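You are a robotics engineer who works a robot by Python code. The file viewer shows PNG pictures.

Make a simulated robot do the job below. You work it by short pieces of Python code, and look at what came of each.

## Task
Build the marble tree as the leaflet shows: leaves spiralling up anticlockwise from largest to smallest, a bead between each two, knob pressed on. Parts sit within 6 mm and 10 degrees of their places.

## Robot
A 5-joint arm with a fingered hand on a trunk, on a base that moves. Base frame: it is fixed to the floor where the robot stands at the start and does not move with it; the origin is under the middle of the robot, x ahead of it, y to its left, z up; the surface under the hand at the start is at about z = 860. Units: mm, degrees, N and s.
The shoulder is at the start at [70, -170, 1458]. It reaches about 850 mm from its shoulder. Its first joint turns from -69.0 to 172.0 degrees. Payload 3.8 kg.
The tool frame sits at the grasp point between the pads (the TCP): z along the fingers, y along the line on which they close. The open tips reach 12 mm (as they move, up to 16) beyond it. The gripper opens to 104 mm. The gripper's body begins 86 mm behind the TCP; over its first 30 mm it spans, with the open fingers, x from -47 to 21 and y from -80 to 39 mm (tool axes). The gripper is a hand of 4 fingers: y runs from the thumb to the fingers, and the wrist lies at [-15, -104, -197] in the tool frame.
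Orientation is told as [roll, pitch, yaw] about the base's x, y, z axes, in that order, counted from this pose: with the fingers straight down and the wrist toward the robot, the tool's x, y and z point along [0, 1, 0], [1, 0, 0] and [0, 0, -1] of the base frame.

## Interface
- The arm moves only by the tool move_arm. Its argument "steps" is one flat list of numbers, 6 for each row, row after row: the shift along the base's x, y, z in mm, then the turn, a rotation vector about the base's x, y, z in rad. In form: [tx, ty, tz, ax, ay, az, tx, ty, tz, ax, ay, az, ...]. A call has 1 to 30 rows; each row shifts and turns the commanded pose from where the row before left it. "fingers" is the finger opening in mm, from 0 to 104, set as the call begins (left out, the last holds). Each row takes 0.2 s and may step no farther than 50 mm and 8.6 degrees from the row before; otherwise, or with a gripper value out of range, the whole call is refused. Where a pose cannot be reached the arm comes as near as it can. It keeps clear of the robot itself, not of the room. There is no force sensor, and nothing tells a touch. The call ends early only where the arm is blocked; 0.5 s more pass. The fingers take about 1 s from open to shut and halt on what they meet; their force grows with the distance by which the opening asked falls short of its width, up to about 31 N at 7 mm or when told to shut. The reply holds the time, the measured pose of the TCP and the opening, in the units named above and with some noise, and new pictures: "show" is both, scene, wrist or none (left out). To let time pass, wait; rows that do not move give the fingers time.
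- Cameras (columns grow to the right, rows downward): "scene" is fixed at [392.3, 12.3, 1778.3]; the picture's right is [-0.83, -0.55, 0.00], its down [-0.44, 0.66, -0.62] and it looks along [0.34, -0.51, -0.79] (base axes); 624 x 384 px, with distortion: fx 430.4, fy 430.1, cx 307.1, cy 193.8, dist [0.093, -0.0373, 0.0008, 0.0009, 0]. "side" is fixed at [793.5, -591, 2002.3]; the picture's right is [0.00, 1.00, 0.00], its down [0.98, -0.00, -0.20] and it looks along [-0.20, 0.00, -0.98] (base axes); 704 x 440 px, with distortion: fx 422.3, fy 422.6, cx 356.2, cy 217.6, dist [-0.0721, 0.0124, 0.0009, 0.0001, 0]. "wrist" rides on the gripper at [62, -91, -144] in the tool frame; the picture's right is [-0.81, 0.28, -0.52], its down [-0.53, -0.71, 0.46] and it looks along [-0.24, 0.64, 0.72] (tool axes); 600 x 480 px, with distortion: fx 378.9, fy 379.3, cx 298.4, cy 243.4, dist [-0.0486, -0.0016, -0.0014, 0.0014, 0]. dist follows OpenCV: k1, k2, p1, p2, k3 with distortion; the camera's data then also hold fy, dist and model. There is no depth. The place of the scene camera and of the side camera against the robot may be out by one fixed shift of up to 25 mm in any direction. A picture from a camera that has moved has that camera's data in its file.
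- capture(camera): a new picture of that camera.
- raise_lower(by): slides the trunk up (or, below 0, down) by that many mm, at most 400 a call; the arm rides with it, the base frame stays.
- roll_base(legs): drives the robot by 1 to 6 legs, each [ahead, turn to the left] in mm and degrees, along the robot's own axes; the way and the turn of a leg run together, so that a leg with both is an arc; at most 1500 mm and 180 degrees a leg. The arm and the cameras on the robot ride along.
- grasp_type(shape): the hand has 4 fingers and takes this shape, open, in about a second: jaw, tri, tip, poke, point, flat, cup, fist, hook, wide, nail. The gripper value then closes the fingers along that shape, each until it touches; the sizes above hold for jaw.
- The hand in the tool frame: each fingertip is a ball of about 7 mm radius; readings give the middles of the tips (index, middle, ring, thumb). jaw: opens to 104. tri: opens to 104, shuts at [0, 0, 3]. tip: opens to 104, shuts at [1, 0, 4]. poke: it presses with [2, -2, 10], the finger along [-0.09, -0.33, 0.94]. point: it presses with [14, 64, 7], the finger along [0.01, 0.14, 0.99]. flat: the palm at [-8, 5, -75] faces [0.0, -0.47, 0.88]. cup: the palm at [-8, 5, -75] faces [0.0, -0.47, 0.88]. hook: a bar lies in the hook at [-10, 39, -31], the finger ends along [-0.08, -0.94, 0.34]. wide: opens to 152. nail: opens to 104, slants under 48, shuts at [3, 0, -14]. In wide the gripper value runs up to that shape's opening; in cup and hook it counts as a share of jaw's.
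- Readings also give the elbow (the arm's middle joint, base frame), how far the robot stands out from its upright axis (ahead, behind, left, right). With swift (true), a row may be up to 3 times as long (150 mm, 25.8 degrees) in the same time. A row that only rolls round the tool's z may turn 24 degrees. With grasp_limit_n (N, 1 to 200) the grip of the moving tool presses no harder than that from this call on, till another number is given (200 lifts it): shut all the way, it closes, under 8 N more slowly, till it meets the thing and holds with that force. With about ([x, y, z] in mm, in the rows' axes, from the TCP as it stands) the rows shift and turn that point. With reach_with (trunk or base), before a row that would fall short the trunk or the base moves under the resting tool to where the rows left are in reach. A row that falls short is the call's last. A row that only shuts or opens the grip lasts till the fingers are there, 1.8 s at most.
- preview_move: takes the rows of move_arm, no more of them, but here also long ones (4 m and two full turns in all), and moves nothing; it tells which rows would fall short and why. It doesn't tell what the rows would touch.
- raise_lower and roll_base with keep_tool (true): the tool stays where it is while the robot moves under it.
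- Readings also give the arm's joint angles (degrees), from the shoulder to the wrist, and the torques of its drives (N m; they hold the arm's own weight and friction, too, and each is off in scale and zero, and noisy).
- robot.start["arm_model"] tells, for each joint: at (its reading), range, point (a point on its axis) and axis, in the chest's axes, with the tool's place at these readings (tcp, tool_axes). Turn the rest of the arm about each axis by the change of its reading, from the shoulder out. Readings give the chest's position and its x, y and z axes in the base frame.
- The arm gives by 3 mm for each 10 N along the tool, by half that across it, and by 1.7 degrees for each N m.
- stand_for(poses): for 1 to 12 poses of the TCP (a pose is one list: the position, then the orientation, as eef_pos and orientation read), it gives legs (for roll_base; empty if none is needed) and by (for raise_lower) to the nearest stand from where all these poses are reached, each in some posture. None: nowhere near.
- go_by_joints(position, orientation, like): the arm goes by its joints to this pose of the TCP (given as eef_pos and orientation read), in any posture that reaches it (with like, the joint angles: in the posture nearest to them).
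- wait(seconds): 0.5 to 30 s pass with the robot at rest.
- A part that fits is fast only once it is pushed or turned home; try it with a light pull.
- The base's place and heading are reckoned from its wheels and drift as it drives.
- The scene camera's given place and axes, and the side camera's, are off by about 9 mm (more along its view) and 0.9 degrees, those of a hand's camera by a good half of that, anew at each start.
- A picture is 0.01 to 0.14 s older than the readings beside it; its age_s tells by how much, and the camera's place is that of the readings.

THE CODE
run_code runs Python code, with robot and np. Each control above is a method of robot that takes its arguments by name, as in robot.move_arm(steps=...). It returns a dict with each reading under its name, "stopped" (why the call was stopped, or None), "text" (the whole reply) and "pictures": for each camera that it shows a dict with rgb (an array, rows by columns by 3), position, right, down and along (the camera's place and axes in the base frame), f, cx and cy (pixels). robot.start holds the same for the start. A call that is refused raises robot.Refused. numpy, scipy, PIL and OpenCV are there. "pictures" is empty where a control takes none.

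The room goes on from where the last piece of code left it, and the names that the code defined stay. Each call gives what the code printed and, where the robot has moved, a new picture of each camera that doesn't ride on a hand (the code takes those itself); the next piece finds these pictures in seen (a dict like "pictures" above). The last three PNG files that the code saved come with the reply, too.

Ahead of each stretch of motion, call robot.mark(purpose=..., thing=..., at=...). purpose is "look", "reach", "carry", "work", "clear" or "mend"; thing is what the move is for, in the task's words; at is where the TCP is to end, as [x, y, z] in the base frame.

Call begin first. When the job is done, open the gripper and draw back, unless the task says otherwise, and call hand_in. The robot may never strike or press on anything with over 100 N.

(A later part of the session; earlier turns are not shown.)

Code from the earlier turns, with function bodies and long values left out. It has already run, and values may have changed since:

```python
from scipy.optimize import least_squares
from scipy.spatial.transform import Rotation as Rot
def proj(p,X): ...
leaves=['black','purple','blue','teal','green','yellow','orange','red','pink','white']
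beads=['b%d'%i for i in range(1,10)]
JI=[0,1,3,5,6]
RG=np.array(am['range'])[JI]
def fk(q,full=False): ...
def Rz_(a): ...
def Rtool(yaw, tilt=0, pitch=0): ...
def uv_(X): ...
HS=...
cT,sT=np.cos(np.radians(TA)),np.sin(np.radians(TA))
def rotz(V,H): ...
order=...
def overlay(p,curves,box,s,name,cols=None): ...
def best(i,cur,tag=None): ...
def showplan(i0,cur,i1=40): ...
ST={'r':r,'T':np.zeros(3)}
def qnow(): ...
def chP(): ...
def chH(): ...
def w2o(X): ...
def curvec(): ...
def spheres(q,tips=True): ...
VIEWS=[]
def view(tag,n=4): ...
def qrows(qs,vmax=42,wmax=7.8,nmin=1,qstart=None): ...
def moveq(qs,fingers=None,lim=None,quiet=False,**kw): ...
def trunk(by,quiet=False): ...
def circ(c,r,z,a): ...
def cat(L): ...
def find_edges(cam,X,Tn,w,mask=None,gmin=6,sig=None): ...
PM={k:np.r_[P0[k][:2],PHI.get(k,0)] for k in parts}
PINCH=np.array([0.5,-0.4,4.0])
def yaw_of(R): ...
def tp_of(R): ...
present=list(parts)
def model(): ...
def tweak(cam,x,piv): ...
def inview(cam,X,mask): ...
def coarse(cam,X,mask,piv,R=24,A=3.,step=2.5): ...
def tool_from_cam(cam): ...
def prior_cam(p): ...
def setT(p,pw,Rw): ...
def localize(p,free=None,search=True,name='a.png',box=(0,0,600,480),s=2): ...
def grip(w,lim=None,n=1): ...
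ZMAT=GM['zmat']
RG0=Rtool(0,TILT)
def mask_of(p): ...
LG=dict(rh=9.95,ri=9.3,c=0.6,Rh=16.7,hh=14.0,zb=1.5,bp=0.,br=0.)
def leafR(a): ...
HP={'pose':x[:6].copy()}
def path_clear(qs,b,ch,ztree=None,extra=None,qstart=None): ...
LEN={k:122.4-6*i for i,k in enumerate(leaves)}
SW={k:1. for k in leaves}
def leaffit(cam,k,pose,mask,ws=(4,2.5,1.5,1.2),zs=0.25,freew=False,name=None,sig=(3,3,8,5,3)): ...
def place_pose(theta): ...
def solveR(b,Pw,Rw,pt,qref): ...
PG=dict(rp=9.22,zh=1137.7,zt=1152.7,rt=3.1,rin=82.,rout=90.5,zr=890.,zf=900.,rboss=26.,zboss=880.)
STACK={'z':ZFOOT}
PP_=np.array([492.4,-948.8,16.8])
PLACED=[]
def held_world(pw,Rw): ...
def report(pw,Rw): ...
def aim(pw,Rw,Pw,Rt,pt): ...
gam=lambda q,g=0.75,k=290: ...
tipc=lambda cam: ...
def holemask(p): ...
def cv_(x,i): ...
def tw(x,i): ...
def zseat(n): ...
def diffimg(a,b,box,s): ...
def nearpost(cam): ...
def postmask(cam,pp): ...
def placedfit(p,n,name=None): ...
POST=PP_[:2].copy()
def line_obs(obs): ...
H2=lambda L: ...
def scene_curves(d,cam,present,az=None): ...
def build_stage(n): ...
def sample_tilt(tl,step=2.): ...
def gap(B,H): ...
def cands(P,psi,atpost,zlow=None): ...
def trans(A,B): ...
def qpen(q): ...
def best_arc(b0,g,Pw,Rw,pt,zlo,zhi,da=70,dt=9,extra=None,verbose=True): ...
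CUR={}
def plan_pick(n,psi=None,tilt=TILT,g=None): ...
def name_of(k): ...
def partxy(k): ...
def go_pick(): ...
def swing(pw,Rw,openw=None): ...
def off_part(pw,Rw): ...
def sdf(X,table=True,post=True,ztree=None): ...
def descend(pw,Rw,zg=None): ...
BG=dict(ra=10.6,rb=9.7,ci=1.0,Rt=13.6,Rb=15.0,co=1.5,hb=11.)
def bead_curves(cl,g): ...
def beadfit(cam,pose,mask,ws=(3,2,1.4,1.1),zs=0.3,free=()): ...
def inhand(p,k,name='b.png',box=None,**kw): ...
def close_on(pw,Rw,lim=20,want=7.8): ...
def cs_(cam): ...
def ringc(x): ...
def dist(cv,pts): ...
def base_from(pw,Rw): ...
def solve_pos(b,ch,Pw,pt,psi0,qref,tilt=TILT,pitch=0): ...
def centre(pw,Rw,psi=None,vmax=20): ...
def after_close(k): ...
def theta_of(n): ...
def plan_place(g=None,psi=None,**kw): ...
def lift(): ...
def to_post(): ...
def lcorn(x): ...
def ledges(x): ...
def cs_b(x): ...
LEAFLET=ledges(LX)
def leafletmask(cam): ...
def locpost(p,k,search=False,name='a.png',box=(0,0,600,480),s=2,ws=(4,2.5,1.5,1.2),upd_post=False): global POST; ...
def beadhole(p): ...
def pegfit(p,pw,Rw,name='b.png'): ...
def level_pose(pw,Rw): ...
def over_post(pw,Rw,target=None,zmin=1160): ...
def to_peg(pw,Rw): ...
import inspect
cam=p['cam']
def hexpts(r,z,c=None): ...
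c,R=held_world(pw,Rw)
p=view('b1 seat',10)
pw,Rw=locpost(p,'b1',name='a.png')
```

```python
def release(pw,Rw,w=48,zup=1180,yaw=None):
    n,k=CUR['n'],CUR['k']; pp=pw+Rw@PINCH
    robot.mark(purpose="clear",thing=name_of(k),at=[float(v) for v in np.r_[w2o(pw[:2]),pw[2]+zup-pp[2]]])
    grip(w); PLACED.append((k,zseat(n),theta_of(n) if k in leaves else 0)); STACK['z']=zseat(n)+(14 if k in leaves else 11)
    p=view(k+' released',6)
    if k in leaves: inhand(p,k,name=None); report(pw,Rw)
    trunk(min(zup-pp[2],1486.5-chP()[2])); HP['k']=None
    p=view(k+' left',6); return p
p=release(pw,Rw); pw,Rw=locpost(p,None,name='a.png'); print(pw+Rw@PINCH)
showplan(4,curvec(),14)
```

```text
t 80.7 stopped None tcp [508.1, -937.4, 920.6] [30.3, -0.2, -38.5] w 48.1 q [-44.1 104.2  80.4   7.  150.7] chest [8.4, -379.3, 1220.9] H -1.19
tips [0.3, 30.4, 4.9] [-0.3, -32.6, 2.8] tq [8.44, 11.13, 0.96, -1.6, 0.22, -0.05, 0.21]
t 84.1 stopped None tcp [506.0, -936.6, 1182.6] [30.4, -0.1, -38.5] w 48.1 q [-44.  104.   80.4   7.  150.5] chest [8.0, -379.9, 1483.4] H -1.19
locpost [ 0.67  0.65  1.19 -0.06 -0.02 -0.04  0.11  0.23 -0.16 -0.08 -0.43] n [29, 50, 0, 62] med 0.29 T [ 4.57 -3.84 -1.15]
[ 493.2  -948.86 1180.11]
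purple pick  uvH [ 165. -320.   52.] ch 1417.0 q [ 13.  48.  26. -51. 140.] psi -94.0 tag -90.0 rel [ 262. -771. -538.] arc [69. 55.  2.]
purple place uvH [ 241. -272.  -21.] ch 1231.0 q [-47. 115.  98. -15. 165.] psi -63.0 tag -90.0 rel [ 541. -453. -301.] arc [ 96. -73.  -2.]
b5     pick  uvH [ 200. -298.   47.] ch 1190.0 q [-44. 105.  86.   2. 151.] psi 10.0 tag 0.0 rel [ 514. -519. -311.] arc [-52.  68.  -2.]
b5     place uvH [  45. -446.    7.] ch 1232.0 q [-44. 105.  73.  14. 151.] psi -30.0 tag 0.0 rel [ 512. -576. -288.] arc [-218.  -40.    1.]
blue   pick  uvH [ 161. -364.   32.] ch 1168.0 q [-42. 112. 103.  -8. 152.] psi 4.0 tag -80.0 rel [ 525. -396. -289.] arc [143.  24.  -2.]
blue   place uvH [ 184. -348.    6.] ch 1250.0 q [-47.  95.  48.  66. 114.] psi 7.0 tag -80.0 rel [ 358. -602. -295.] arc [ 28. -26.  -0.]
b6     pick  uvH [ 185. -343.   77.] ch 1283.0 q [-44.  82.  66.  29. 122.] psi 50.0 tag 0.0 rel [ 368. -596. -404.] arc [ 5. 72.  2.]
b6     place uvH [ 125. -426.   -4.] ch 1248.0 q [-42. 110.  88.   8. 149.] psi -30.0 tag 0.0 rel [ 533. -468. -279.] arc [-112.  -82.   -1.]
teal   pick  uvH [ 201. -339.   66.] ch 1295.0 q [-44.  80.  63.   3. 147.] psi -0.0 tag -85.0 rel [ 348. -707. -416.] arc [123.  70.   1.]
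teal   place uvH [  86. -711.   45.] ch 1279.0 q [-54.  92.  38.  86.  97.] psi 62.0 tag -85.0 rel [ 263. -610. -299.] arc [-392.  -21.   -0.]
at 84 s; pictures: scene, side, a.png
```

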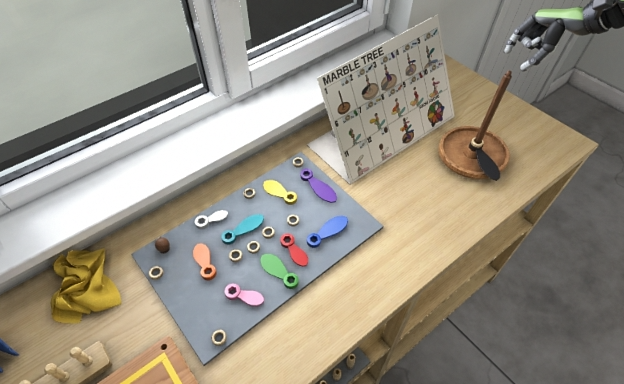

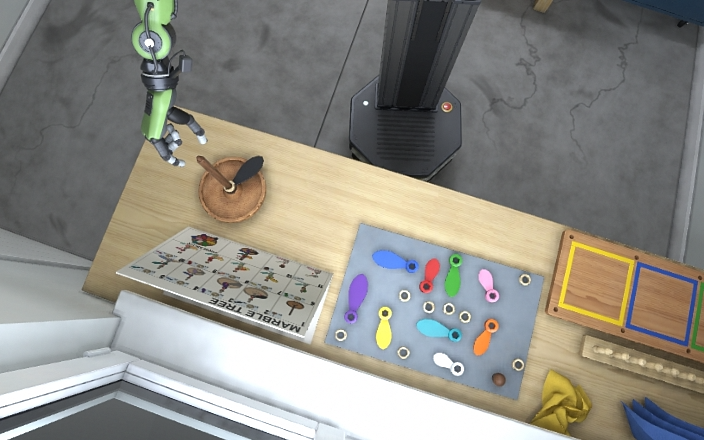

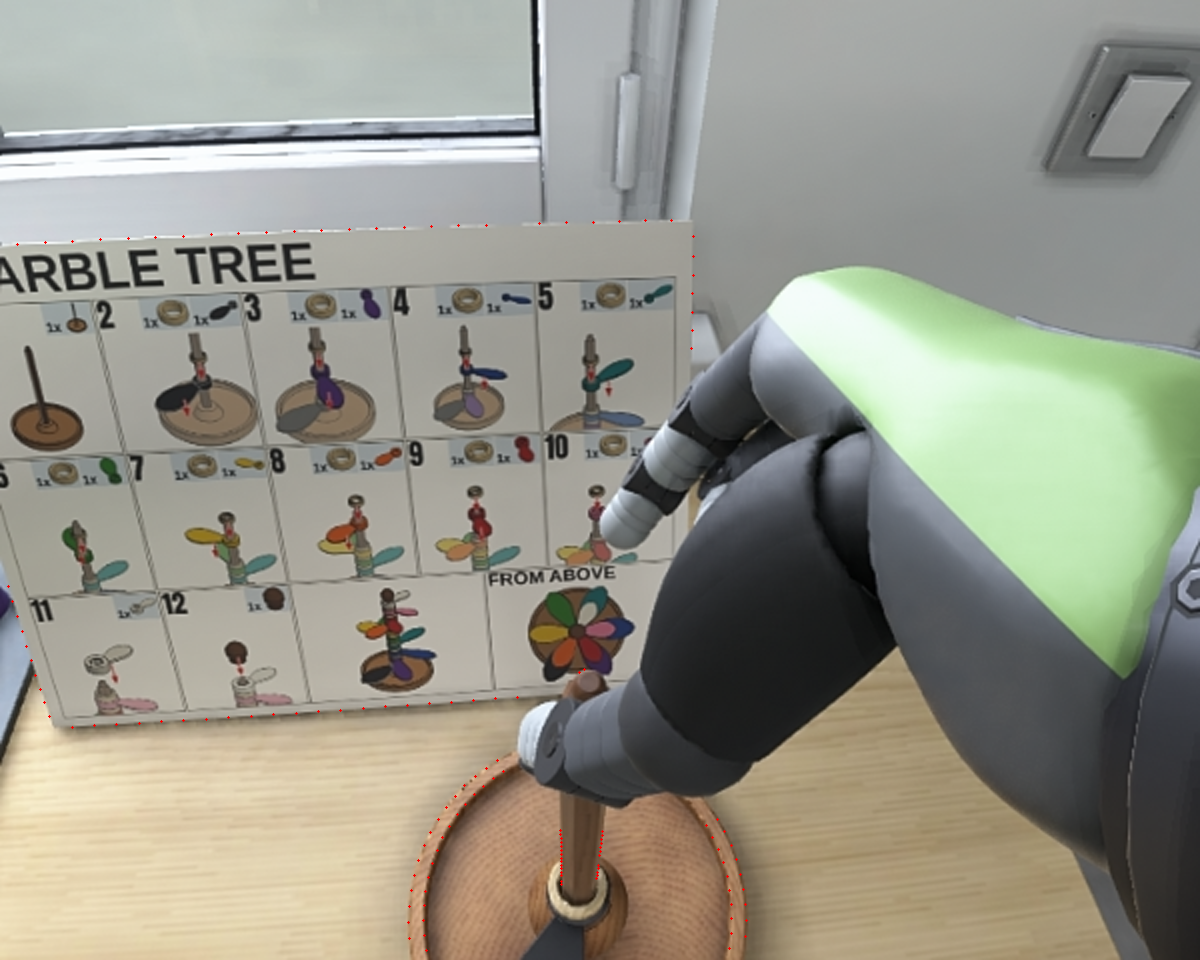

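```python
print(PM['purple'], LEN, SW)
for psi,t in((-94,36),(-94,33),(-90,36),(-98,36),(-102,36)):
    plan_pick(2,psi,t); o=CUR['arc']
    if o is None: continue
    low=ZMAT+8.3-o[5]
    X,rr=spheres(o[4],tips=False); X=rotz(X,o[3][2])+np.r_[o[3][:2],0]
    print('   chest at grasp',low,'clear',[round(float((sdf(X+[0,0,c],table=False)-rr).min()),1) for c in np.linspace(low,1484,6)])
```

```text
[ 833.69 -619.55  166.81] {'black': 122.4, 'purple': 116.4, 'blue': 110.4, 'teal': 104.4, 'green': 98.4, 'yellow': 92.4, 'orange': 86.4, 'red': 80.4, 'pink': 74.4, 'white': 68.4} {'black': 1.0, 'purple': 1.0, 'blue': 1.0, 'teal': 1.0, 'green': 1.0, 'yellow': 1.0, 'orange': 1.0, 'red': 1.0, 'pink': 1.0, 'white': 1.0}
arc 69 54.5 (resid 2) cost 2.9 q [  3.  49.  40. -56. 150.] z -524 [-534 -512] dq 5.0 gap 68
purple psi -94 tag -90.0 drive clear 30 swing clear 7 fingers 26.1 hover z 960
   chest at grasp 1402.3219151839712 clear [11.1, 13.9, 17.9, 13.8, 9.5, 8.0]
arc 69 53.4 (resid 2) cost 3.2 q [  7.  48.  37. -56. 145.] z -527 [-537 -515] dq 5.4 gap 68
purple psi -94 tag -90.0 drive clear 30 swing clear 7 fingers 26.1 hover z 956
   chest at grasp 1405.69367399175 clear [11.6, 14.0, 17.5, 15.7, 11.0, 8.6]
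arc 69 54.5 (resid 2) cost 2.7 q [  0.  49.  41. -52. 149.] z -529 [-539 -518] dq 4.7 gap 68
purple psi -90 tag -90.0 drive clear 30 swing clear 8 fingers 23.9 hover z 954
   chest at grasp 1407.7790536342202 clear [6.4, 8.8, 12.5, 16.8, 11.6, 8.2]
arc 69 54.5 (resid 2) cost 3.1 q [  5.  49.  39. -59. 151.] z -517 [-528 -504] dq 5.2 gap 68
purple psi -98 tag -90.0 drive clear 30 swing clear 6 fingers 28.2 hover z 966
   chest at grasp 1395.6821687846564 clear [15.9, 19.0, 16.9, 11.6, 8.9, 8.9]
arc 69 54.5 (resid 2) cost 3.2 q [  7.  49.  39. -63. 152.] z -509 [-521 -495] dq 5.5 gap 68
purple psi -102 tag -90.0 drive clear 30 swing clear 4 fingers 30.3 hover z 974
   chest at grasp 1387.7272089484431 clear [20.8, 21.3, 14.7, 10.6, 10.0, 10.5]
at 84 s; pictures: none, as the robot has not moved
```

```python
print(HS.round())
plan_pick(2,-96,35); o=CUR['arc']
rows,qk=qrows([o[4]])
for q in qk:
    X,rr=spheres(q); X=rotz(X,o[3][2])+np.r_[o[3][:2],chP()[2]]; d=sdf(X)-rr; i=d.argmin(); p_,R_=fk(q); pp=rotz(p_,o[3][2])+np.r_[o[3][:2],chP()[2]]
    print(q.round(),'tcp uvz',uv_(pp).round(),'min',round(d[i]),i,uv_(X[i]).round(),rr[i])
```

```text
[[   3.   42.  -18.    9.]
 [   6.   50.  -42.   11.]
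 [  10.   30.  -80.   15.]
 [   0.  -42.  -22.   10.]
 [   0.  -48.  -45.   14.]
 [   0.  -45.  -75.   20.]
 [  -9.   15.  -38.   10.]
 [ -27.   15.  -42.   10.]
 [  -9.   32.  -45.   10.]
 [ -28.   30.  -48.   10.]
 [ -30.   20.  -85.   19.]
 [ -13.   15.  -95.   33.]
 [ -13.  -20. -110.   36.]
 [ -15.  -55. -135.   40.]
 [ -15.  -80. -165.   42.]
 [ -15. -104. -197.   60.]
 [  68. -103. -158.   32.]]
arc 69 54.5 (resid 2) cost 3.1 q [  5.  48.  37. -57. 149.] z -524 [-534 -512] dq 5.3 gap 68
purple psi -96 tag -90.0 drive clear 30 swing clear 7 fingers 27.1 hover z 959
[-43. 103.  80.   6. 150.] tcp uvz [[ 871.  -41. 1187.]] min 255 11 [[ 912.  -86. 1262.]] 33.0
[-41. 101.  78.   3. 150.] tcp uvz [[ 899.  -50. 1196.]] min 234 11 [[ 933. -101. 1271.]] 33.0
[-38.  98.  75.  -0. 150.] tcp uvz [[ 933.  -65. 1206.]] min 208 1 [[ 981.  -68. 1251.]] 11.0
[-35.  94.  73.  -4. 150.] tcp uvz [[ 966.  -84. 1214.]] min 179 1 [[1010.  -95. 1261.]] 11.0
[-33.  91.  70.  -8. 150.] tcp uvz [[ 995. -107. 1219.]] min 152 1 [[1037. -126. 1267.]] 11.0
[-30.  88.  68. -12. 150.] tcp uvz [[1021. -133. 1221.]] min 130 1 [[1059. -159. 1268.]] 11.0
[-27.  85.  65. -15. 150.] tcp uvz [[1043. -162. 1218.]] min 112 1 [[1077. -194. 1265.]] 11.0
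[-24.  81.  63. -19. 150.] tcp uvz [[1061. -192. 1211.]] min 99 0 [[1092. -215. 1236.]] 9.0
[-21.  78.  60. -23. 150.] tcp uvz [[1074. -223. 1198.]] min 87 17 [[1105. -234. 1206.]] 8.0
[-17.  74.  57. -27. 150.] tcp uvz [[1081. -253. 1180.]] min 82 17 [[1110. -268. 1187.]] 8.0
[-14.  70.  54. -32. 150.] tcp uvz [[1083. -281. 1157.]] min 75 10 [[1036. -352. 1194.]] 19.0
[-11.  67.  52. -36. 150.] tcp uvz [[1079. -307. 1129.]] min 43 10 [[1024. -372. 1166.]] 19.0
[ -7.  63.  49. -40. 150.] tcp uvz [[1068. -327. 1097.]] min 23 11 [[1007. -378. 1153.]] 33.0
[ -4.  59.  46. -44. 149.] tcp uvz [[1051. -342. 1063.]] min 17 11 [[ 988. -386. 1122.]] 33.0
[ -1.  56.  43. -49. 149.] tcp uvz [[1030. -351. 1029.]] min 13 1 [[1025. -404. 1066.]] 11.0
[  2.  52.  40. -53. 149.] tcp uvz [[1006. -353.  996.]] min 7 1 [[ 998. -406. 1033.]] 11.0
[  4.  49.  38. -56. 149.] tcp uvz [[ 985. -351.  972.]] min 7 1 [[ 976. -404. 1010.]] 11.0
[  5.  48.  37. -57. 149.] tcp uvz [[ 976. -350.  963.]] min 9 1 [[ 967. -402. 1000.]] 11.0
at 84 s; pictures: none, as the robot has not moved
```

```python
print(RG)
def sim_place(n,psi,tilt,sag,b0,g=None,verbose=True,**kw):
    k=order[n]; Rw=Rtool(psi,tilt); Rg=Rw@RG0.T
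    Rl=Rg.T@(leafR([PM[k][2],1+sag,0]) if k in leaves else Rz_(psi)); keep=HP['pose'].copy()
    HP['pose']=np.r_[-0.4,0,-1,Rot.from_matrix(Rl).as_euler('ZYX',degrees=True)]
    Rt,pt=place_pose(theta_of(n)); HP['pose']=keep
    if verbose: print('psi',psi,'tilt',tilt,'sag',sag,'-> place yaw %.1f tilt %.1f pitch %.1f'%(yaw_of(Rt),*tp_of(Rt)),end=' ')
    o=best_arc(b0,g,POST,Rt,pt,-319,-270,verbose=verbose,**kw)
    if o is None and verbose: print('none')
    return o
g=CUR['g']; g2=best(5,g,g[10]); b0=CUR['arc'][3]
for psi in(-92,-96):
    for t in(33,36):
        for sag in(0,5): sim_place(2,psi,t,sag,b0,g2)
```

```text
[[ -66.  170.]
 [ -23.  147.]
 [   2.  144.]
 [-115.  115.]
 [-172.  172.]]
psi -92 tilt 33 sag 0 -> place yaw -62.1 tilt 32.0 pitch -0.2 arc 87 -72.2 (resid 1) cost 3.8 q [-45. 112.  97. -13. 163.] z -298 [-313 -281] dq 4.1 gap 45
psi -92 tilt 33 sag 5 -> place yaw -62.2 tilt 27.1 pitch -1.2 arc 87 -72.2 (resid 1) cost 7.5 q [-51. 118.  96. -14. 167.] z -317 [-330 -304] dq 3.7 gap 45
psi -92 tilt 36 sag 0 -> place yaw -62.1 tilt 35.0 pitch -0.2 arc 87 -71.0 (resid 1) cost 3.0 q [-42. 106.  96. -11. 160.] z -299 [-317 -282] dq 4.2 gap 47
psi -92 tilt 36 sag 5 -> place yaw -62.2 tilt 30.1 pitch -1.2 arc 87 -72.2 (resid 1) cost 4.7 q [-48. 115.  96. -12. 165.] z -306 [-320 -291] dq 3.9 gap 45
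psi -96 tilt 33 sag 0 -> place yaw -66.1 tilt 32.0 pitch -0.1 arc 96 -72.2 (resid 1) cost 6.4 q [-46. 112.  99. -17. 165.] z -309 [-323 -294] dq 4.1 gap 38
psi -96 tilt 33 sag 5 -> place yaw -66.2 tilt 27.0 pitch -0.7 none
psi -96 tilt 36 sag 0 -> place yaw -66.1 tilt 35.0 pitch -0.1 arc 87 -71.0 (resid 1) cost 4.3 q [-44. 107.  98. -16. 164.] z -304 [-320 -288] dq 4.3 gap 47
psi -96 tilt 36 sag 5 -> place yaw -66.2 tilt 30.0 pitch -0.7 none
at 84 s; pictures: none, as the robot has not moved
```

```python
def swing(pw,Rw,openw=None,off=(0,0),vias=(),minclear=8,loc=True):
    k=CUR['k']; Rt=Rtool(CUR['psi'],CUR['tilt']); H=chH()+ST['T'][2]; pf,Rf=fk(qnow()); b=np.r_[(pw-Rz_(H)@pf)[:2],H]
    q,z=solveR(b,partxy(k)+off,Rt,PINCH,CUR['arc'][4]); z+=chP()[2]; qs=list(vias)+[q]; cl=path_clear(qs,b,chP()[2]); print('to',q,'hover z',round(z),'clear',round(cl))
    assert z>CUR['zg']+32 and cl>minclear
    moveq(qs,fingers=openw or (47 if k in beads else 50))
    p=view(k+' hover',6); CUR['p']=p
    if not loc: return p
    pw,Rw=localize(p,name='b.png'); off_part(pw,Rw); return pw,Rw
VV_=np.array([cT,sT]); UU_=np.array([sT,-cT])
plan_pick(2,-93,36)
pw,Rw=go_pick()
```

```text
arc 69 54.5 (resid 2) cost 2.9 q [  2.  49.  40. -55. 150.] z -525 [-535 -513] dq 4.9 gap 68
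purple psi -93 tag -90.0 drive clear 30 swing clear 8 fingers 25.5 hover z 958
t 87.1 stopped None tcp [808.1, -243.7, 1183.1] [30.4, -0.2, 17.9] w 48.1 q [-44.1 104.1  80.3   7.  150.7] chest [67.3, -350.4, 1484.2] H 55.2
loc [  5.04 -12.52   0.61   0.01   0.21  -1.12   0.     0.     0.  ] n 346 med 0.24 T [14.83 -0.73 -2.26] pinch [ 811.58 -273.4  1180.13] yaw 15.7 tilt 30.5 pitch 0.0
base [  68.23 -353.52   52.94] planned [  65.11 -355.88   52.19]
at 87 s; pictures: scene, side, a.png
```

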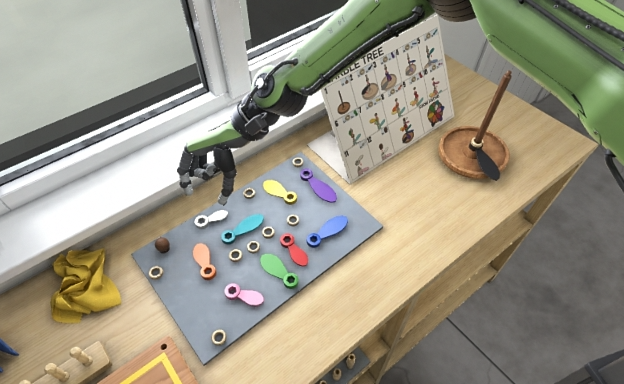

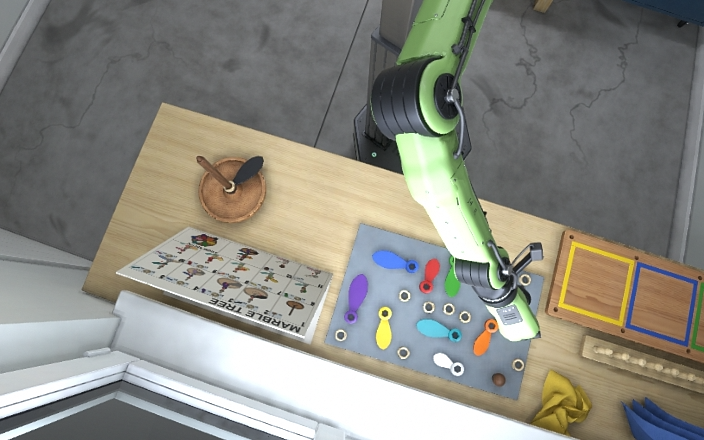

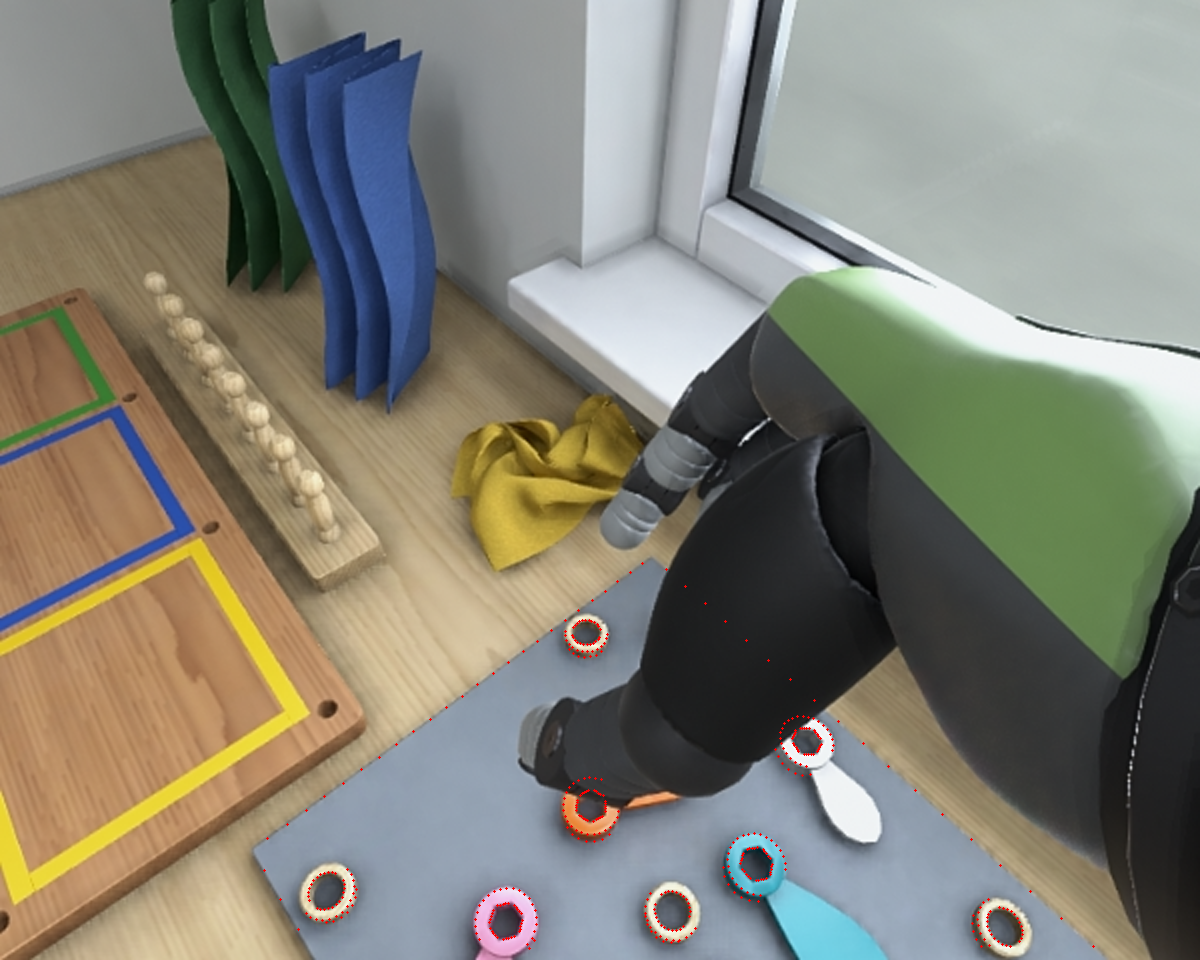

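```python
print(uv_(np.r_[VV_,0]),uv_(np.r_[UU_,0]))
pw,Rw=swing(pw,Rw,openw=46,off=15*VV_,minclear=16)
```

```text
[[0. 1. 0.]] [[1. 0. 0.]]
to [  1.97  48.7   41.04 -55.97 150.69] hover z 959 clear 22
t 91.1 stopped None tcp [843.4, -571.9, 961.6] [36.1, -0.2, -90.8] w 45.4 q [  1.7  48.9  41.6 -56.3 151. ] chest [65.1, -351.0, 1482.6] H 55.18
loc [ 0.18 -4.03 -4.97 -0.01 -0.03 -0.04  0.    0.    0.  ] n 60 med 0.26 T [15.48 -4.12 -2.31] pinch [ 837.71 -609.48  953.63] yaw -93.1 tilt 36.2 pitch 0.1
  pinch off part (grip xy) [-10.27   3.47] above mat 83.3
at 91 s; pictures: scene, side, b.png
```

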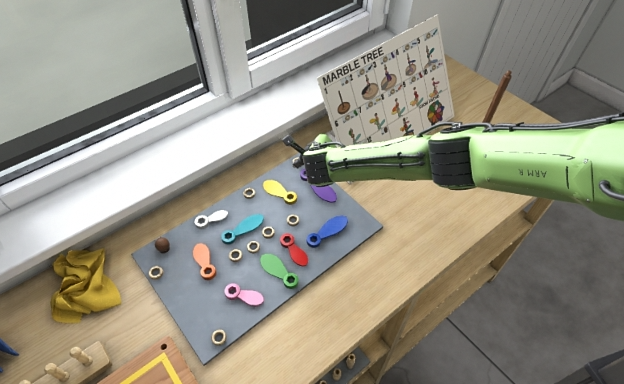

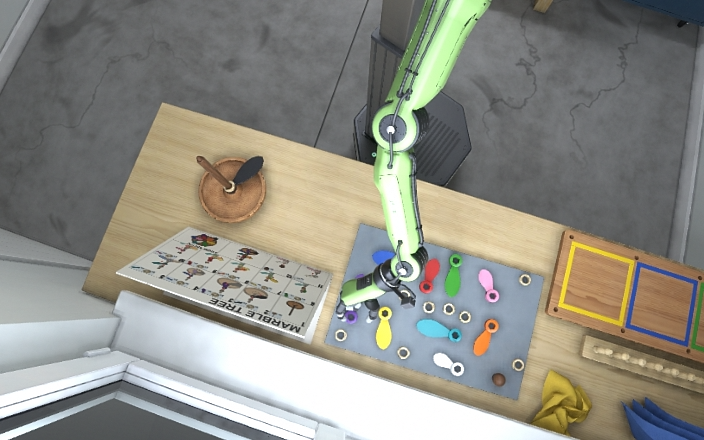

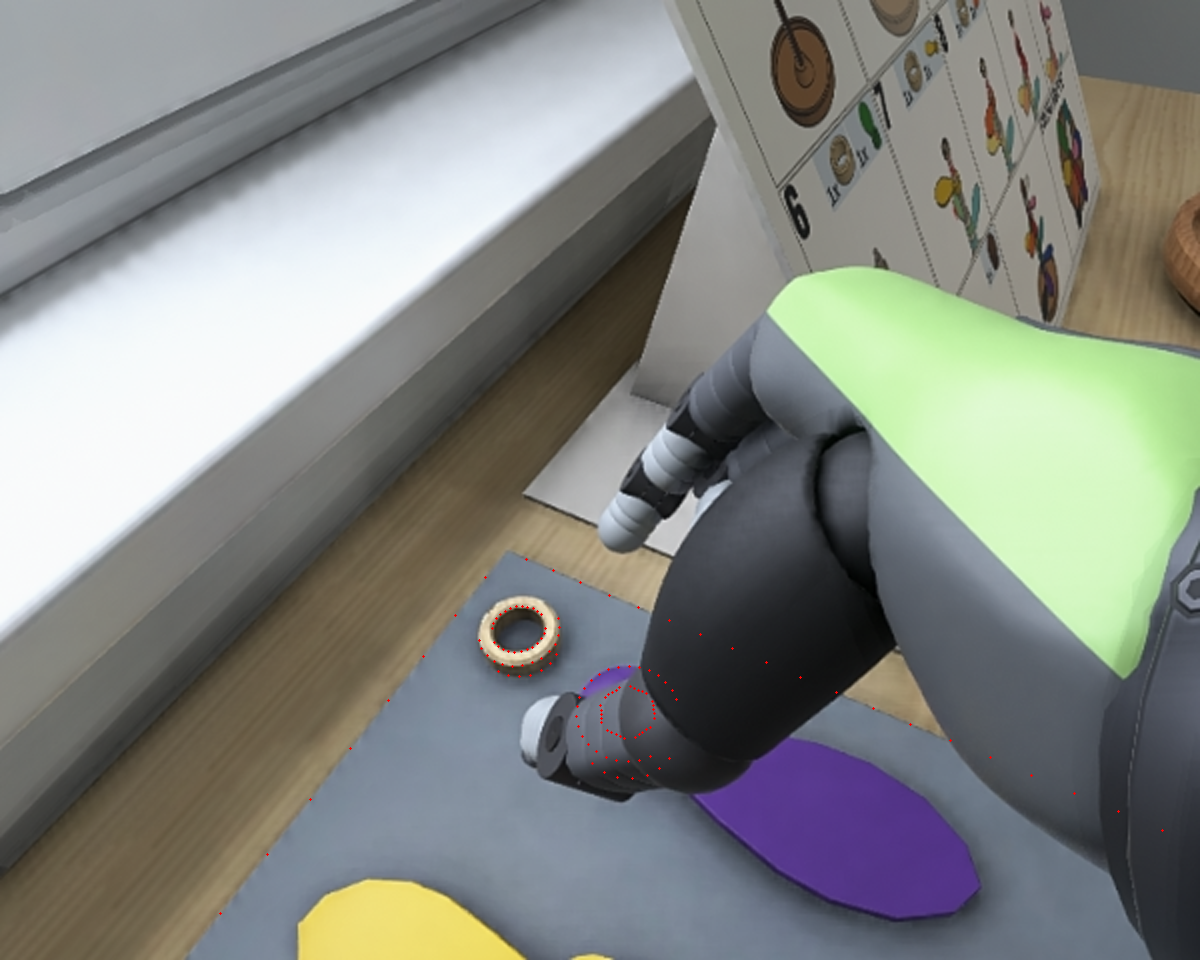

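```python
def localize(p,free=None,search=True,name='a.png',box=(0,0,600,480),s=2,zs=0.7,lf=False,x0=None):
    cam0=prior_cam(p); piv=tool_from_cam(cam0)[0]; mask=mask_of(p); pres=list(present); p['present']=pres
    az={k:np.degrees(np.arctan2(*(cam0['position'][:2]-PM[k][:2])[::-1])) for k in pres}
    def curves(x):
        m=model(); m['pm']=dict(PM)
        if free: m['pm'][free]=PM[free]+x[6:9]
        return cat(list(scene_curves(m,cam0,pres,az).values())+(list(LEAFLET) if lf else []))
    x=np.zeros(9)
    if search: x[:6],sc_=coarse(cam0,curves(x)[0],mask,piv)
    if x0 is not None: x[:6]=x0
    for w in (5,3,2,1.3):
        X,Tn=curves(x); e,n,ok=find_edges(tweak(cam0,x,piv),X,Tn,w,mask)
        def f(x):
            r=(((proj(tweak(cam0,x,piv),curves(x)[0])-e)*n).sum(1)/0.7)[ok]
            return np.r_[np.sign(r)*np.sqrt(np.log1p(r*r)) if w<4 else r/np.sqrt(np.sqrt(1+r*r)),x/[20,20,zs,0.12,0.12,2,2,2,3]]
        o=least_squares(f,x,max_nfev=15); x=o.x
    cam=tweak(cam0,x,piv); pw,Rw=tool_from_cam(cam); setT(p,pw,Rw); p['cam']=cam; p['toolw']=(pw,Rw)
    X,_=curves(x)
    if free: PM[free]=PM[free]+x[6:9]
    print('loc',x,'n',ok.sum(),'med',round(np.median(np.abs(o.fun[:-9]))*0.7,2),'T',ST['T'],'pinch',pw+Rw@PINCH,'yaw %.1f tilt %.1f pitch %.1f'%(yaw_of(Rw),*tp_of(Rw)))
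    if name: overlay(p,[proj(cam,X[inview(cam,X,np.zeros_like(mask))])],box,s,name)
    return pw,Rw
p=CUR['p']; ST['T']=p['T'].copy()
pw,Rw=localize(p,zs=0.3,lf=True,box=(80,0,600,480),s=3); off_part(pw,Rw)
```

```text
loc [-1.    3.35  0.03  0.01 -0.08 -1.04  0.    0.    0.  ] n 75 med 0.26 T [25.6  14.   -3.35] pinch [ 836.71 -606.18  958.64] yaw -94.1 tilt 36.3 pitch 0.1
  pinch off part (grip xy) [-13.55   2.06] above mat 88.3
at 91 s; pictures: a.png
```

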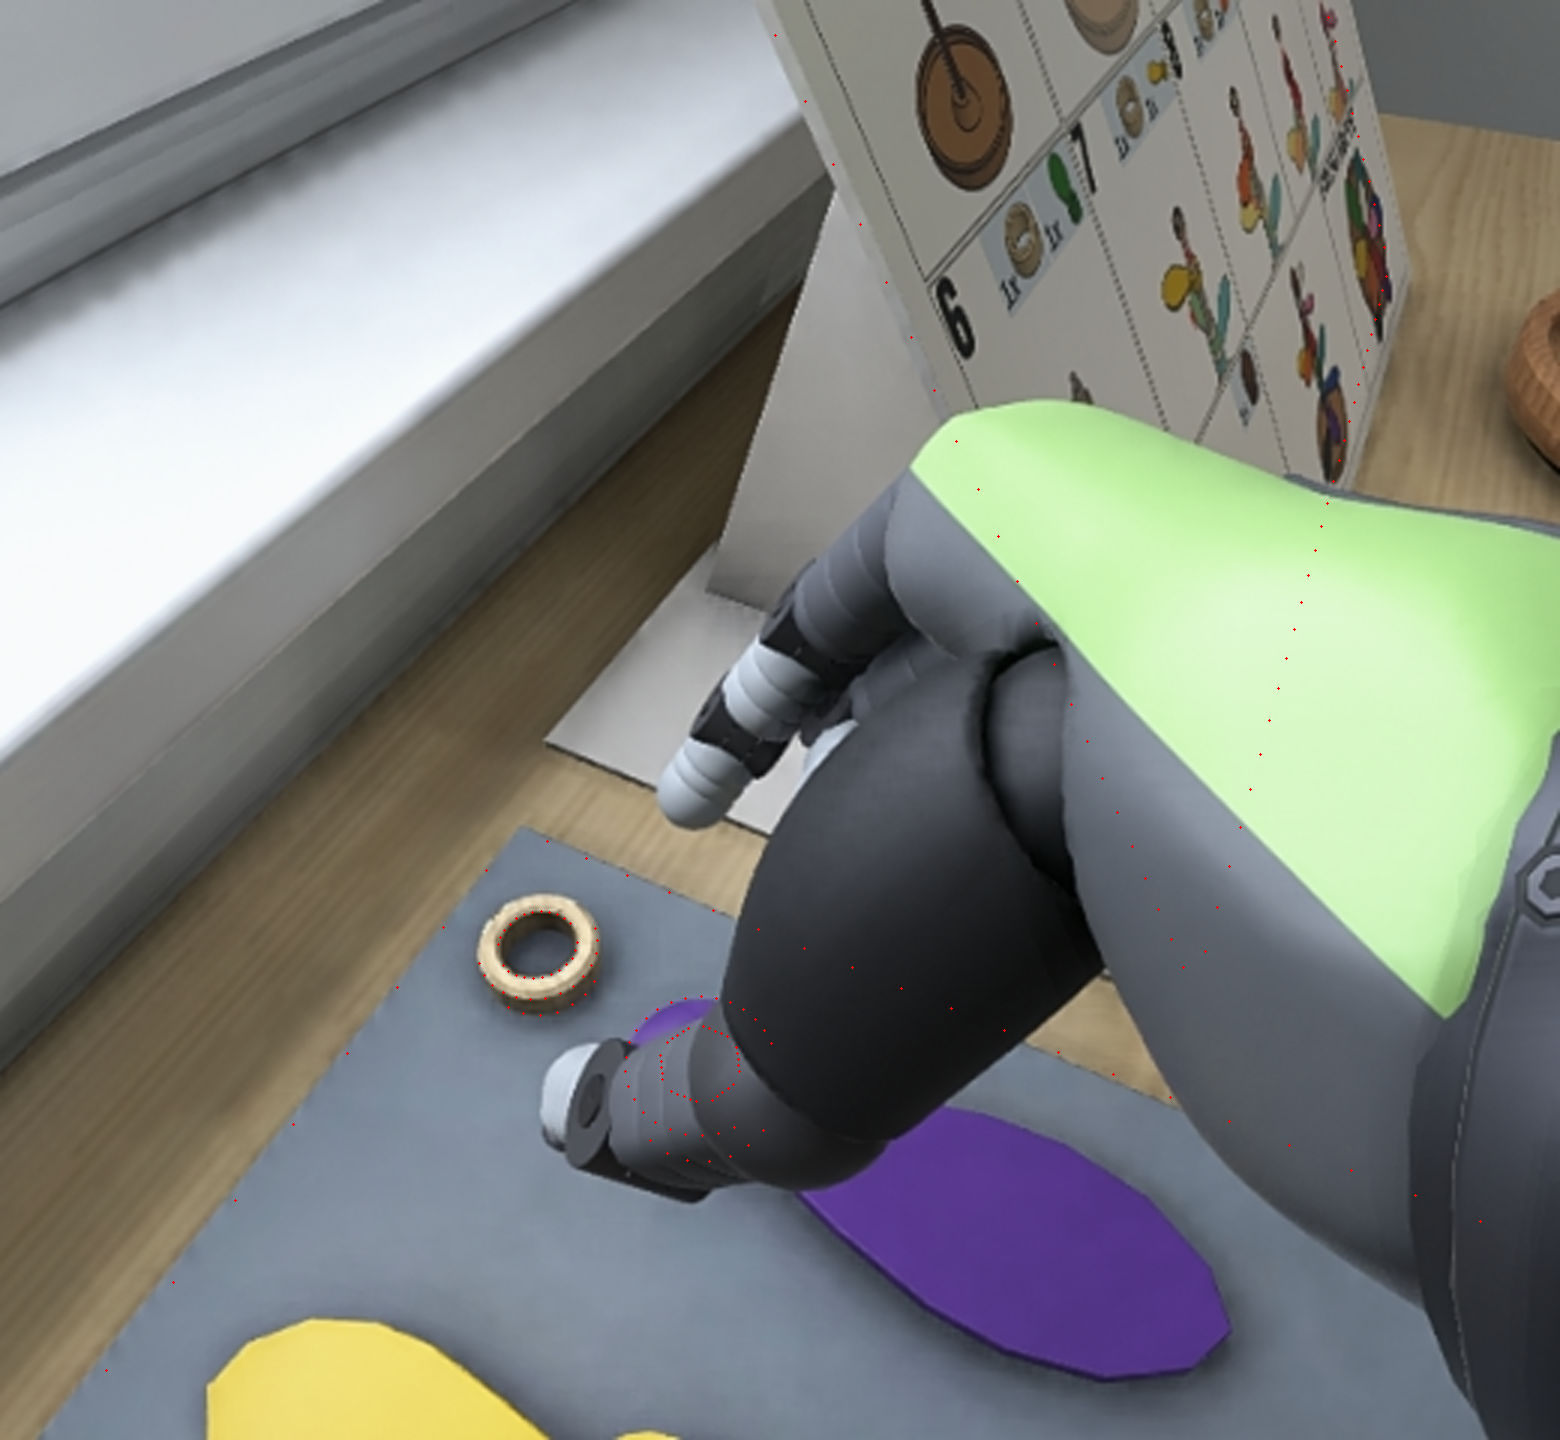

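```python
for zs in(3,0.3):
    ST['T']=np.array([14.83,-0.73,-2.26]); pw,Rw=localize(p,zs=zs,search=False,name=None); off_part(pw,Rw)
cam=p['cam']; m=model(); m['pm']=dict(PM); az={k:np.degrees(np.arctan2(*(cam['position'][:2]-PM[k][:2])[::-1])) for k in present}
X=cat(list(scene_curves(m,cam,present,az).values())+list(LEAFLET))[0]
overlay(p,[proj(cam,X[inview(cam,X,np.zeros((480,600),bool))])],(80,0,600,480),3,'a.png')
print([ (v['tag'],round(v.get('dz',np.nan),1)) for v in VIEWS[-22:]])
```

```text
loc [-0.04 -3.67 -4.23 -0.   -0.01 -0.11  0.    0.    0.  ] n 59 med 0.23 T [15.91 -2.88 -2.37] pinch [ 837.54 -609.06  954.38] yaw -93.1 tilt 36.2 pitch 0.1
  pinch off part (grip xy) [-10.68   3.27] above mat 84.0
loc [-1.54 -1.86 -0.1  -0.    0.01  0.3   0.    0.    0.  ] n 59 med 0.17 T [10.17 -6.84 -1.96] pinch [ 836.04 -607.23  958.5 ] yaw -92.7 tilt 36.2 pitch 0.1
  pinch off part (grip xy) [-12.42   1.76] above mat 88.2
[('b1 low', np.float64(-0.6)), ('b1 gripped', np.float64(-0.4)), ('b1 reopen', np.float64(-0.5)), ('b1 before nudge', np.float64(-0.1)), ('b1 after nudge', np.float64(-0.3)), ('b1 centred', np.float64(-0.5)), ('b1 low', np.float64(-0.8)), ('b1 low2', np.float64(0.4)), ('b1 low3', np.float64(-0.8)), ('b1 gripped', np.float64(-0.8)), ('b1 lifted', nan), ('b1 at post', np.float64(1.1)), ('b1 over', np.float64(0.8)), ('b1 peg', np.float64(0.8)), ('b1 peg2', np.float64(0.8)), ('b1 hex', np.float64(0.3)), ('b1 slide', np.float64(0.2)), ('b1 seat', np.float64(-0.2)), ('b1 released', nan), ('b1 left', np.float64(1.2)), ('purple stand', np.float64(0.6)), ('purple hover', np.float64(-0.1))]
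at 91 s; pictures: a.png
```

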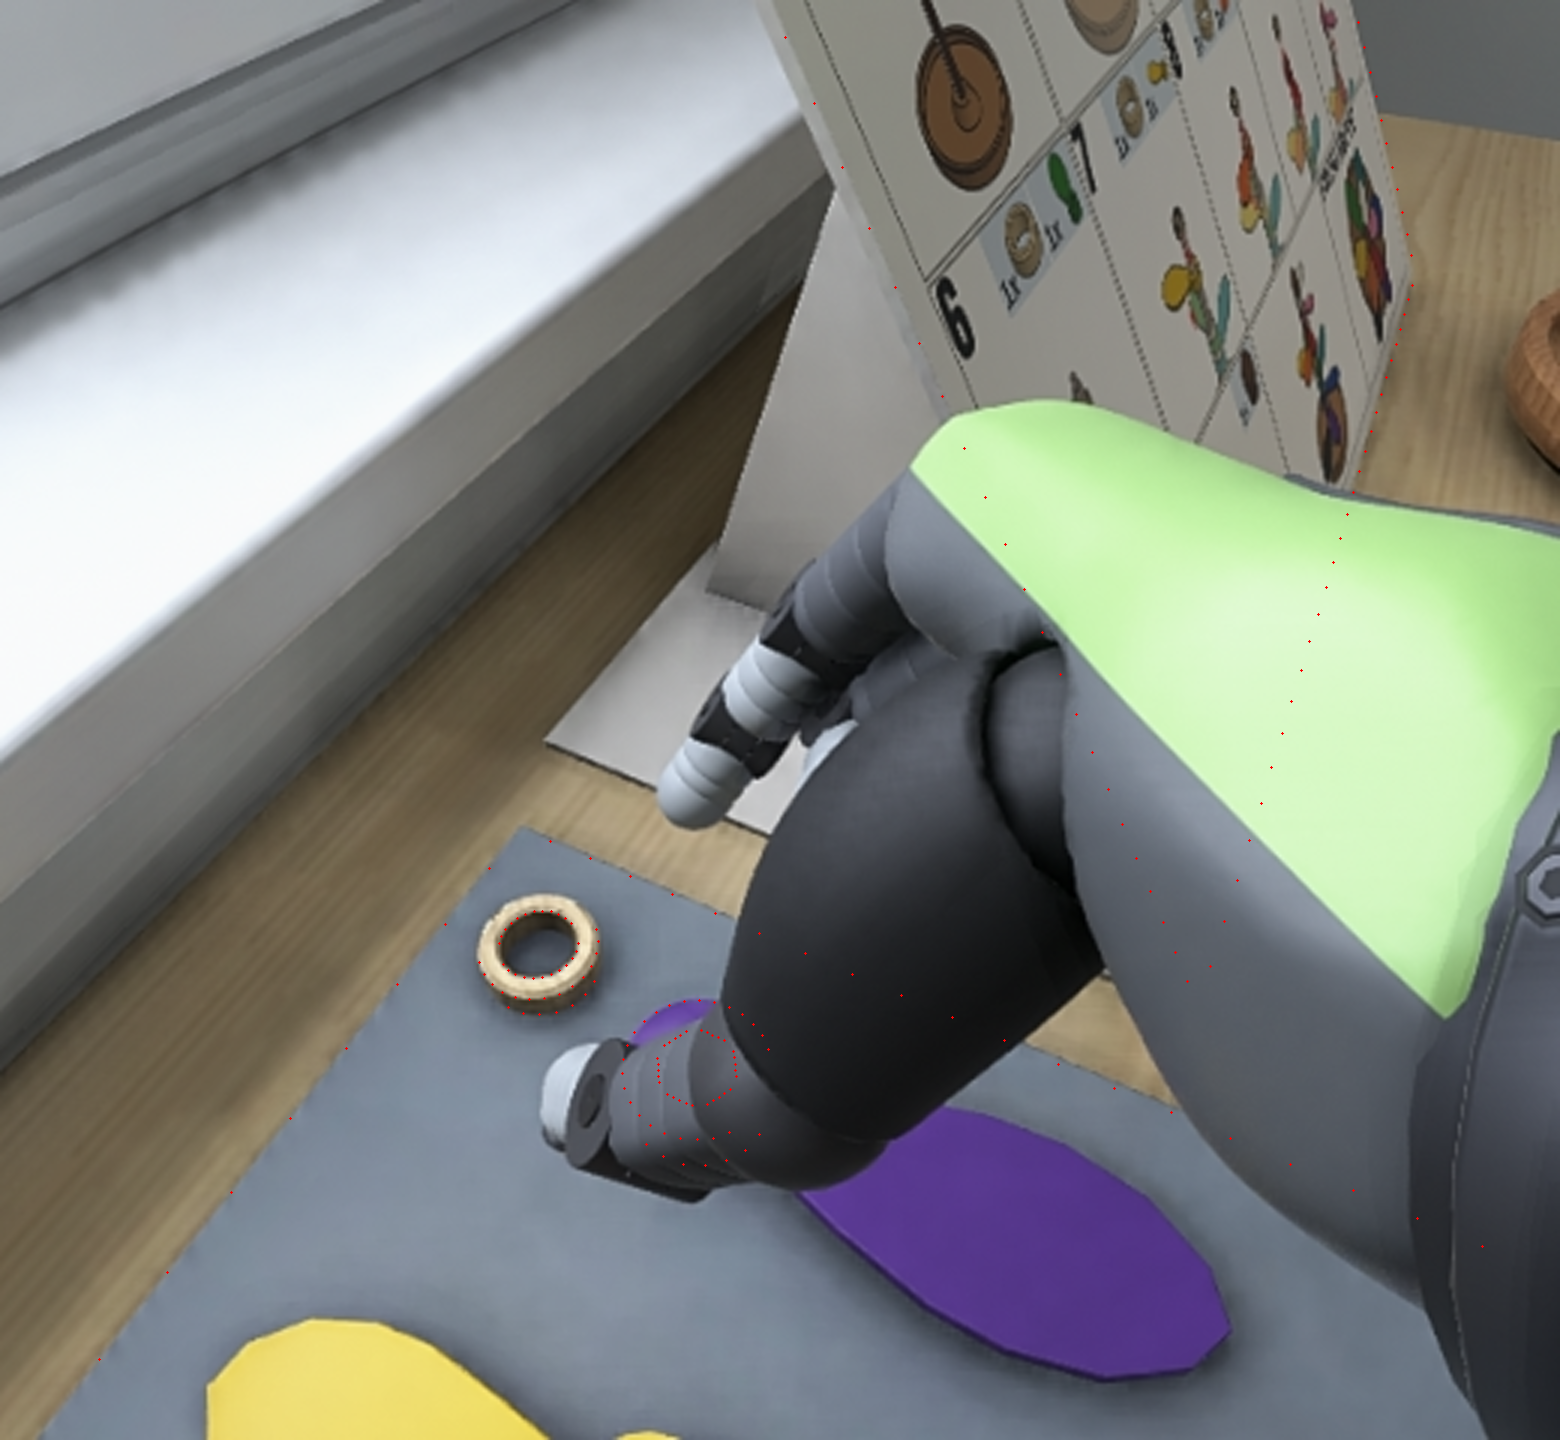

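```python
print(LG)
k='purple'
x=np.r_[PM[k][:2],ZMAT+7.4,PM[k][2],1,0]
for i in range(2):
    x,m_,X=leaffit(cam,k,x,mask_of(p),ws=(7,4,2.5,1.5,1.2),freew=True,sig=(.3,.3,5,1.5,1)); print(x,m_,LEN[k],SW[k])
overlay(p,[proj(cam,X)],(270,310,520,480),5,'a.png')
```

```text
{'rh': 10.4, 'ri': 9.75, 'c': 0.6, 'Rh': 16.75, 'hh': 14.0, 'zb': -0.25, 'bp': 0.0, 'br': -9.5, 'th': 3.0}
[ 832.86 -619.74  877.8   165.72    2.66    0.06] 0.05151628395403605 116.69680685016584 0.9986372853491103
[ 832.83 -619.79  877.83  165.79    2.93    0.09] 0.0401285290222653 116.82553842092486 0.9994613293658475
at 91 s; pictures: a.png
```

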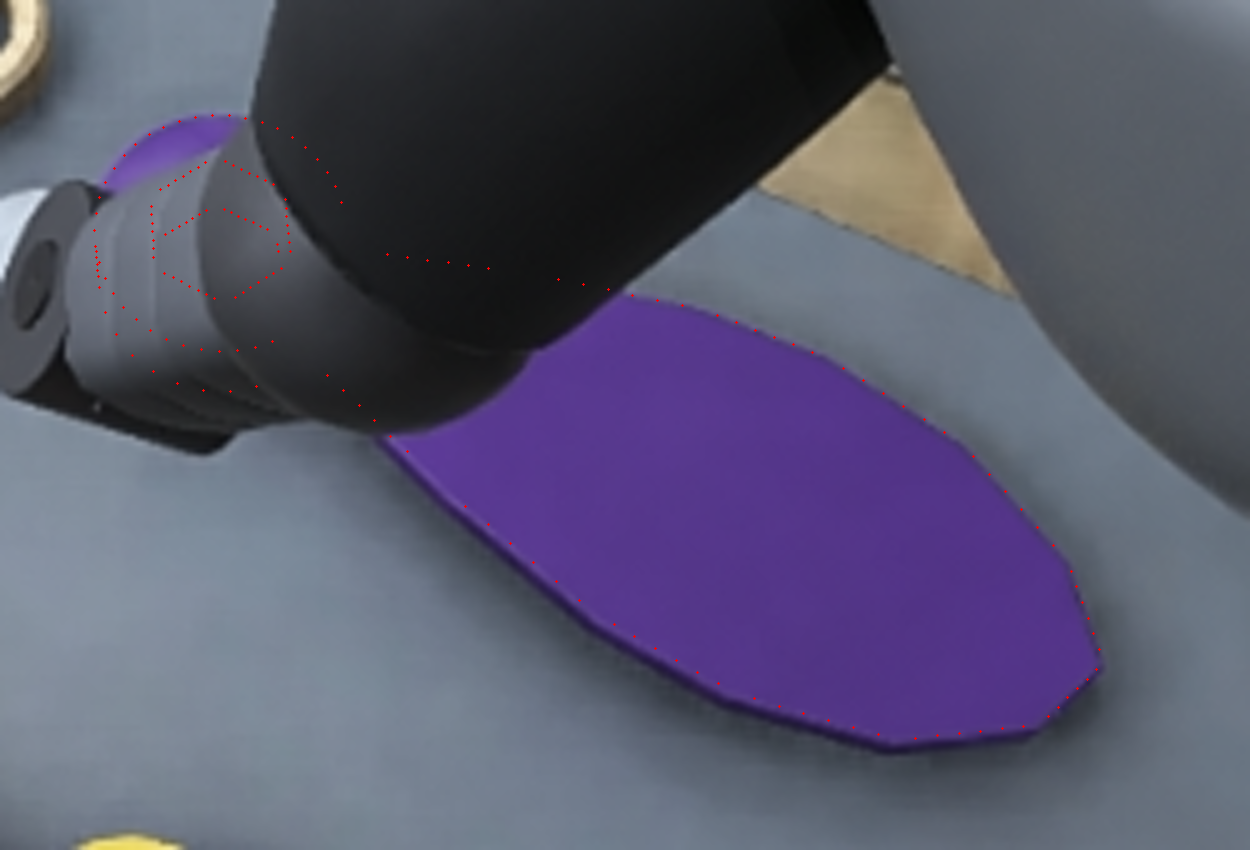

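```python
PM['purple']=np.array([832.9,-619.75,165.8])
def centre(pw,Rw,psi=None,vmax=20,zmin=24):
    q,z=aim(pw,Rw,partxy(CUR['k']),Rtool(yaw_of(Rw) if psi is None else psi,CUR['tilt']),PINCH); print('centre',q,z); assert z>ZMAT+zmin
    moveq([q],vmax=vmax,nmin=2); p=view(CUR['k']+' centred',6); CUR['p']=p; pw,Rw=localize(p,search=False,name=None,zs=0.4); off_part(pw,Rw); return pw,Rw
def hand_room(pw,Rw,dzs):
    H=chH()+ST['T'][2]; X,rr=spheres(qnow()); pf,Rf=fk(qnow()); X=rotz(X-pf,H)+pw
    return [round(float((sdf(X+[0,0,d],table=False,post=False)-rr).min()),1) for d in dzs]
pw,Rw=centre(pw,Rw,psi=-93.3)
print(hand_room(pw,Rw,np.linspace(0,ZMAT+8-(pw+Rw@PINCH)[2],5)))
```

```text
centre [  2.24  48.71  38.2  -53.69 150.97] 951.4131652390149
t 92.1 stopped None tcp [841.9, -585.0, 954.4] [35.9, 0.2, -91.2] w 45.4 q [  2.4  48.7  37.7 -53.2 150.8] chest [65.0, -351.0, 1482.6] H 55.18
loc [-0.21  0.33 -0.22  0.01  0.03  0.05  0.    0.    0.  ] n 58 med 0.19 T [ 9.39 -7.28 -1.91] pinch [ 833.22 -620.22  951.25] yaw -93.1 tilt 36.0 pitch -0.1
  pinch off part (grip xy) [0.46 0.35] above mat 80.9
[7.6, 11.7, 17.3, 12.5, 9.3]
at 92 s; pictures: scene, side
```

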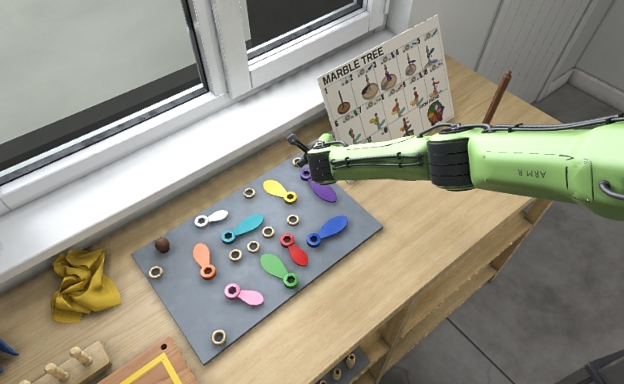

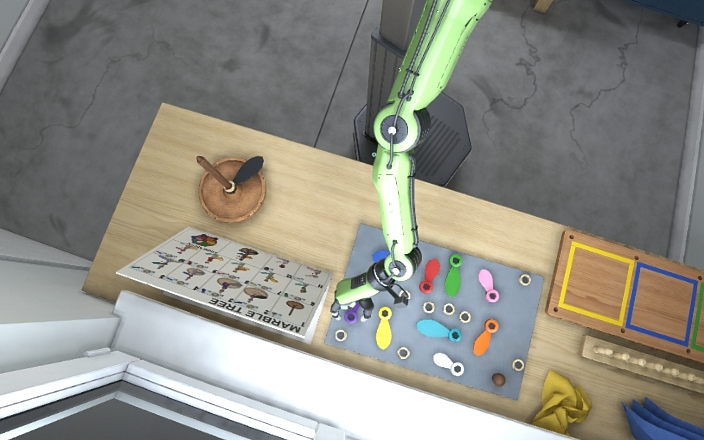

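```python
def descend(pw,Rw,zg=None,free=True):
    k=CUR['k']; zg=zg or CUR['zg']; pp=pw+Rw@PINCH; tq=np.array(ST['r']['joint torques'])[JI]
    r=trunk(zg-pp[2]); print('dtq',np.array(r['joint torques'])[JI]-tq)
    p=view(k+' low',8); CUR['p']=p; pw,Rw=localize(p,k if (k in PM and free) else None,search=False,name='a.png',box=(170,180,450,430),s=4,zs=0.5); off_part(pw,Rw); return pw,Rw
pw,Rw=descend(pw,Rw,ZMAT+7.9); print(PM['purple'])
```

```text
t 93.5 stopped None tcp [842.1, -584.5, 882.4] [35.7, 0.4, -91.2] w 45.4 q [  2.9  48.4  36.7 -52.4 150.5] chest [66.8, -350.0, 1412.1] H 55.18
dtq [-0.01 -0.75 -0.43  0.17  0.02]
loc [-0.74 -1.06 -0.45  0.03  0.06 -0.17  0.76  0.62  0.33] n 109 med 0.34 T [10.47 -5.89 -2.08] pinch [ 833.04 -620.26  878.31] yaw -93.3 tilt 35.8 pitch -0.5
  pinch off part (grip xy) [ 1.16 -0.56] above mat 8.0
[ 833.66 -619.13  166.13]
at 93 s; pictures: scene, side, a.png
```

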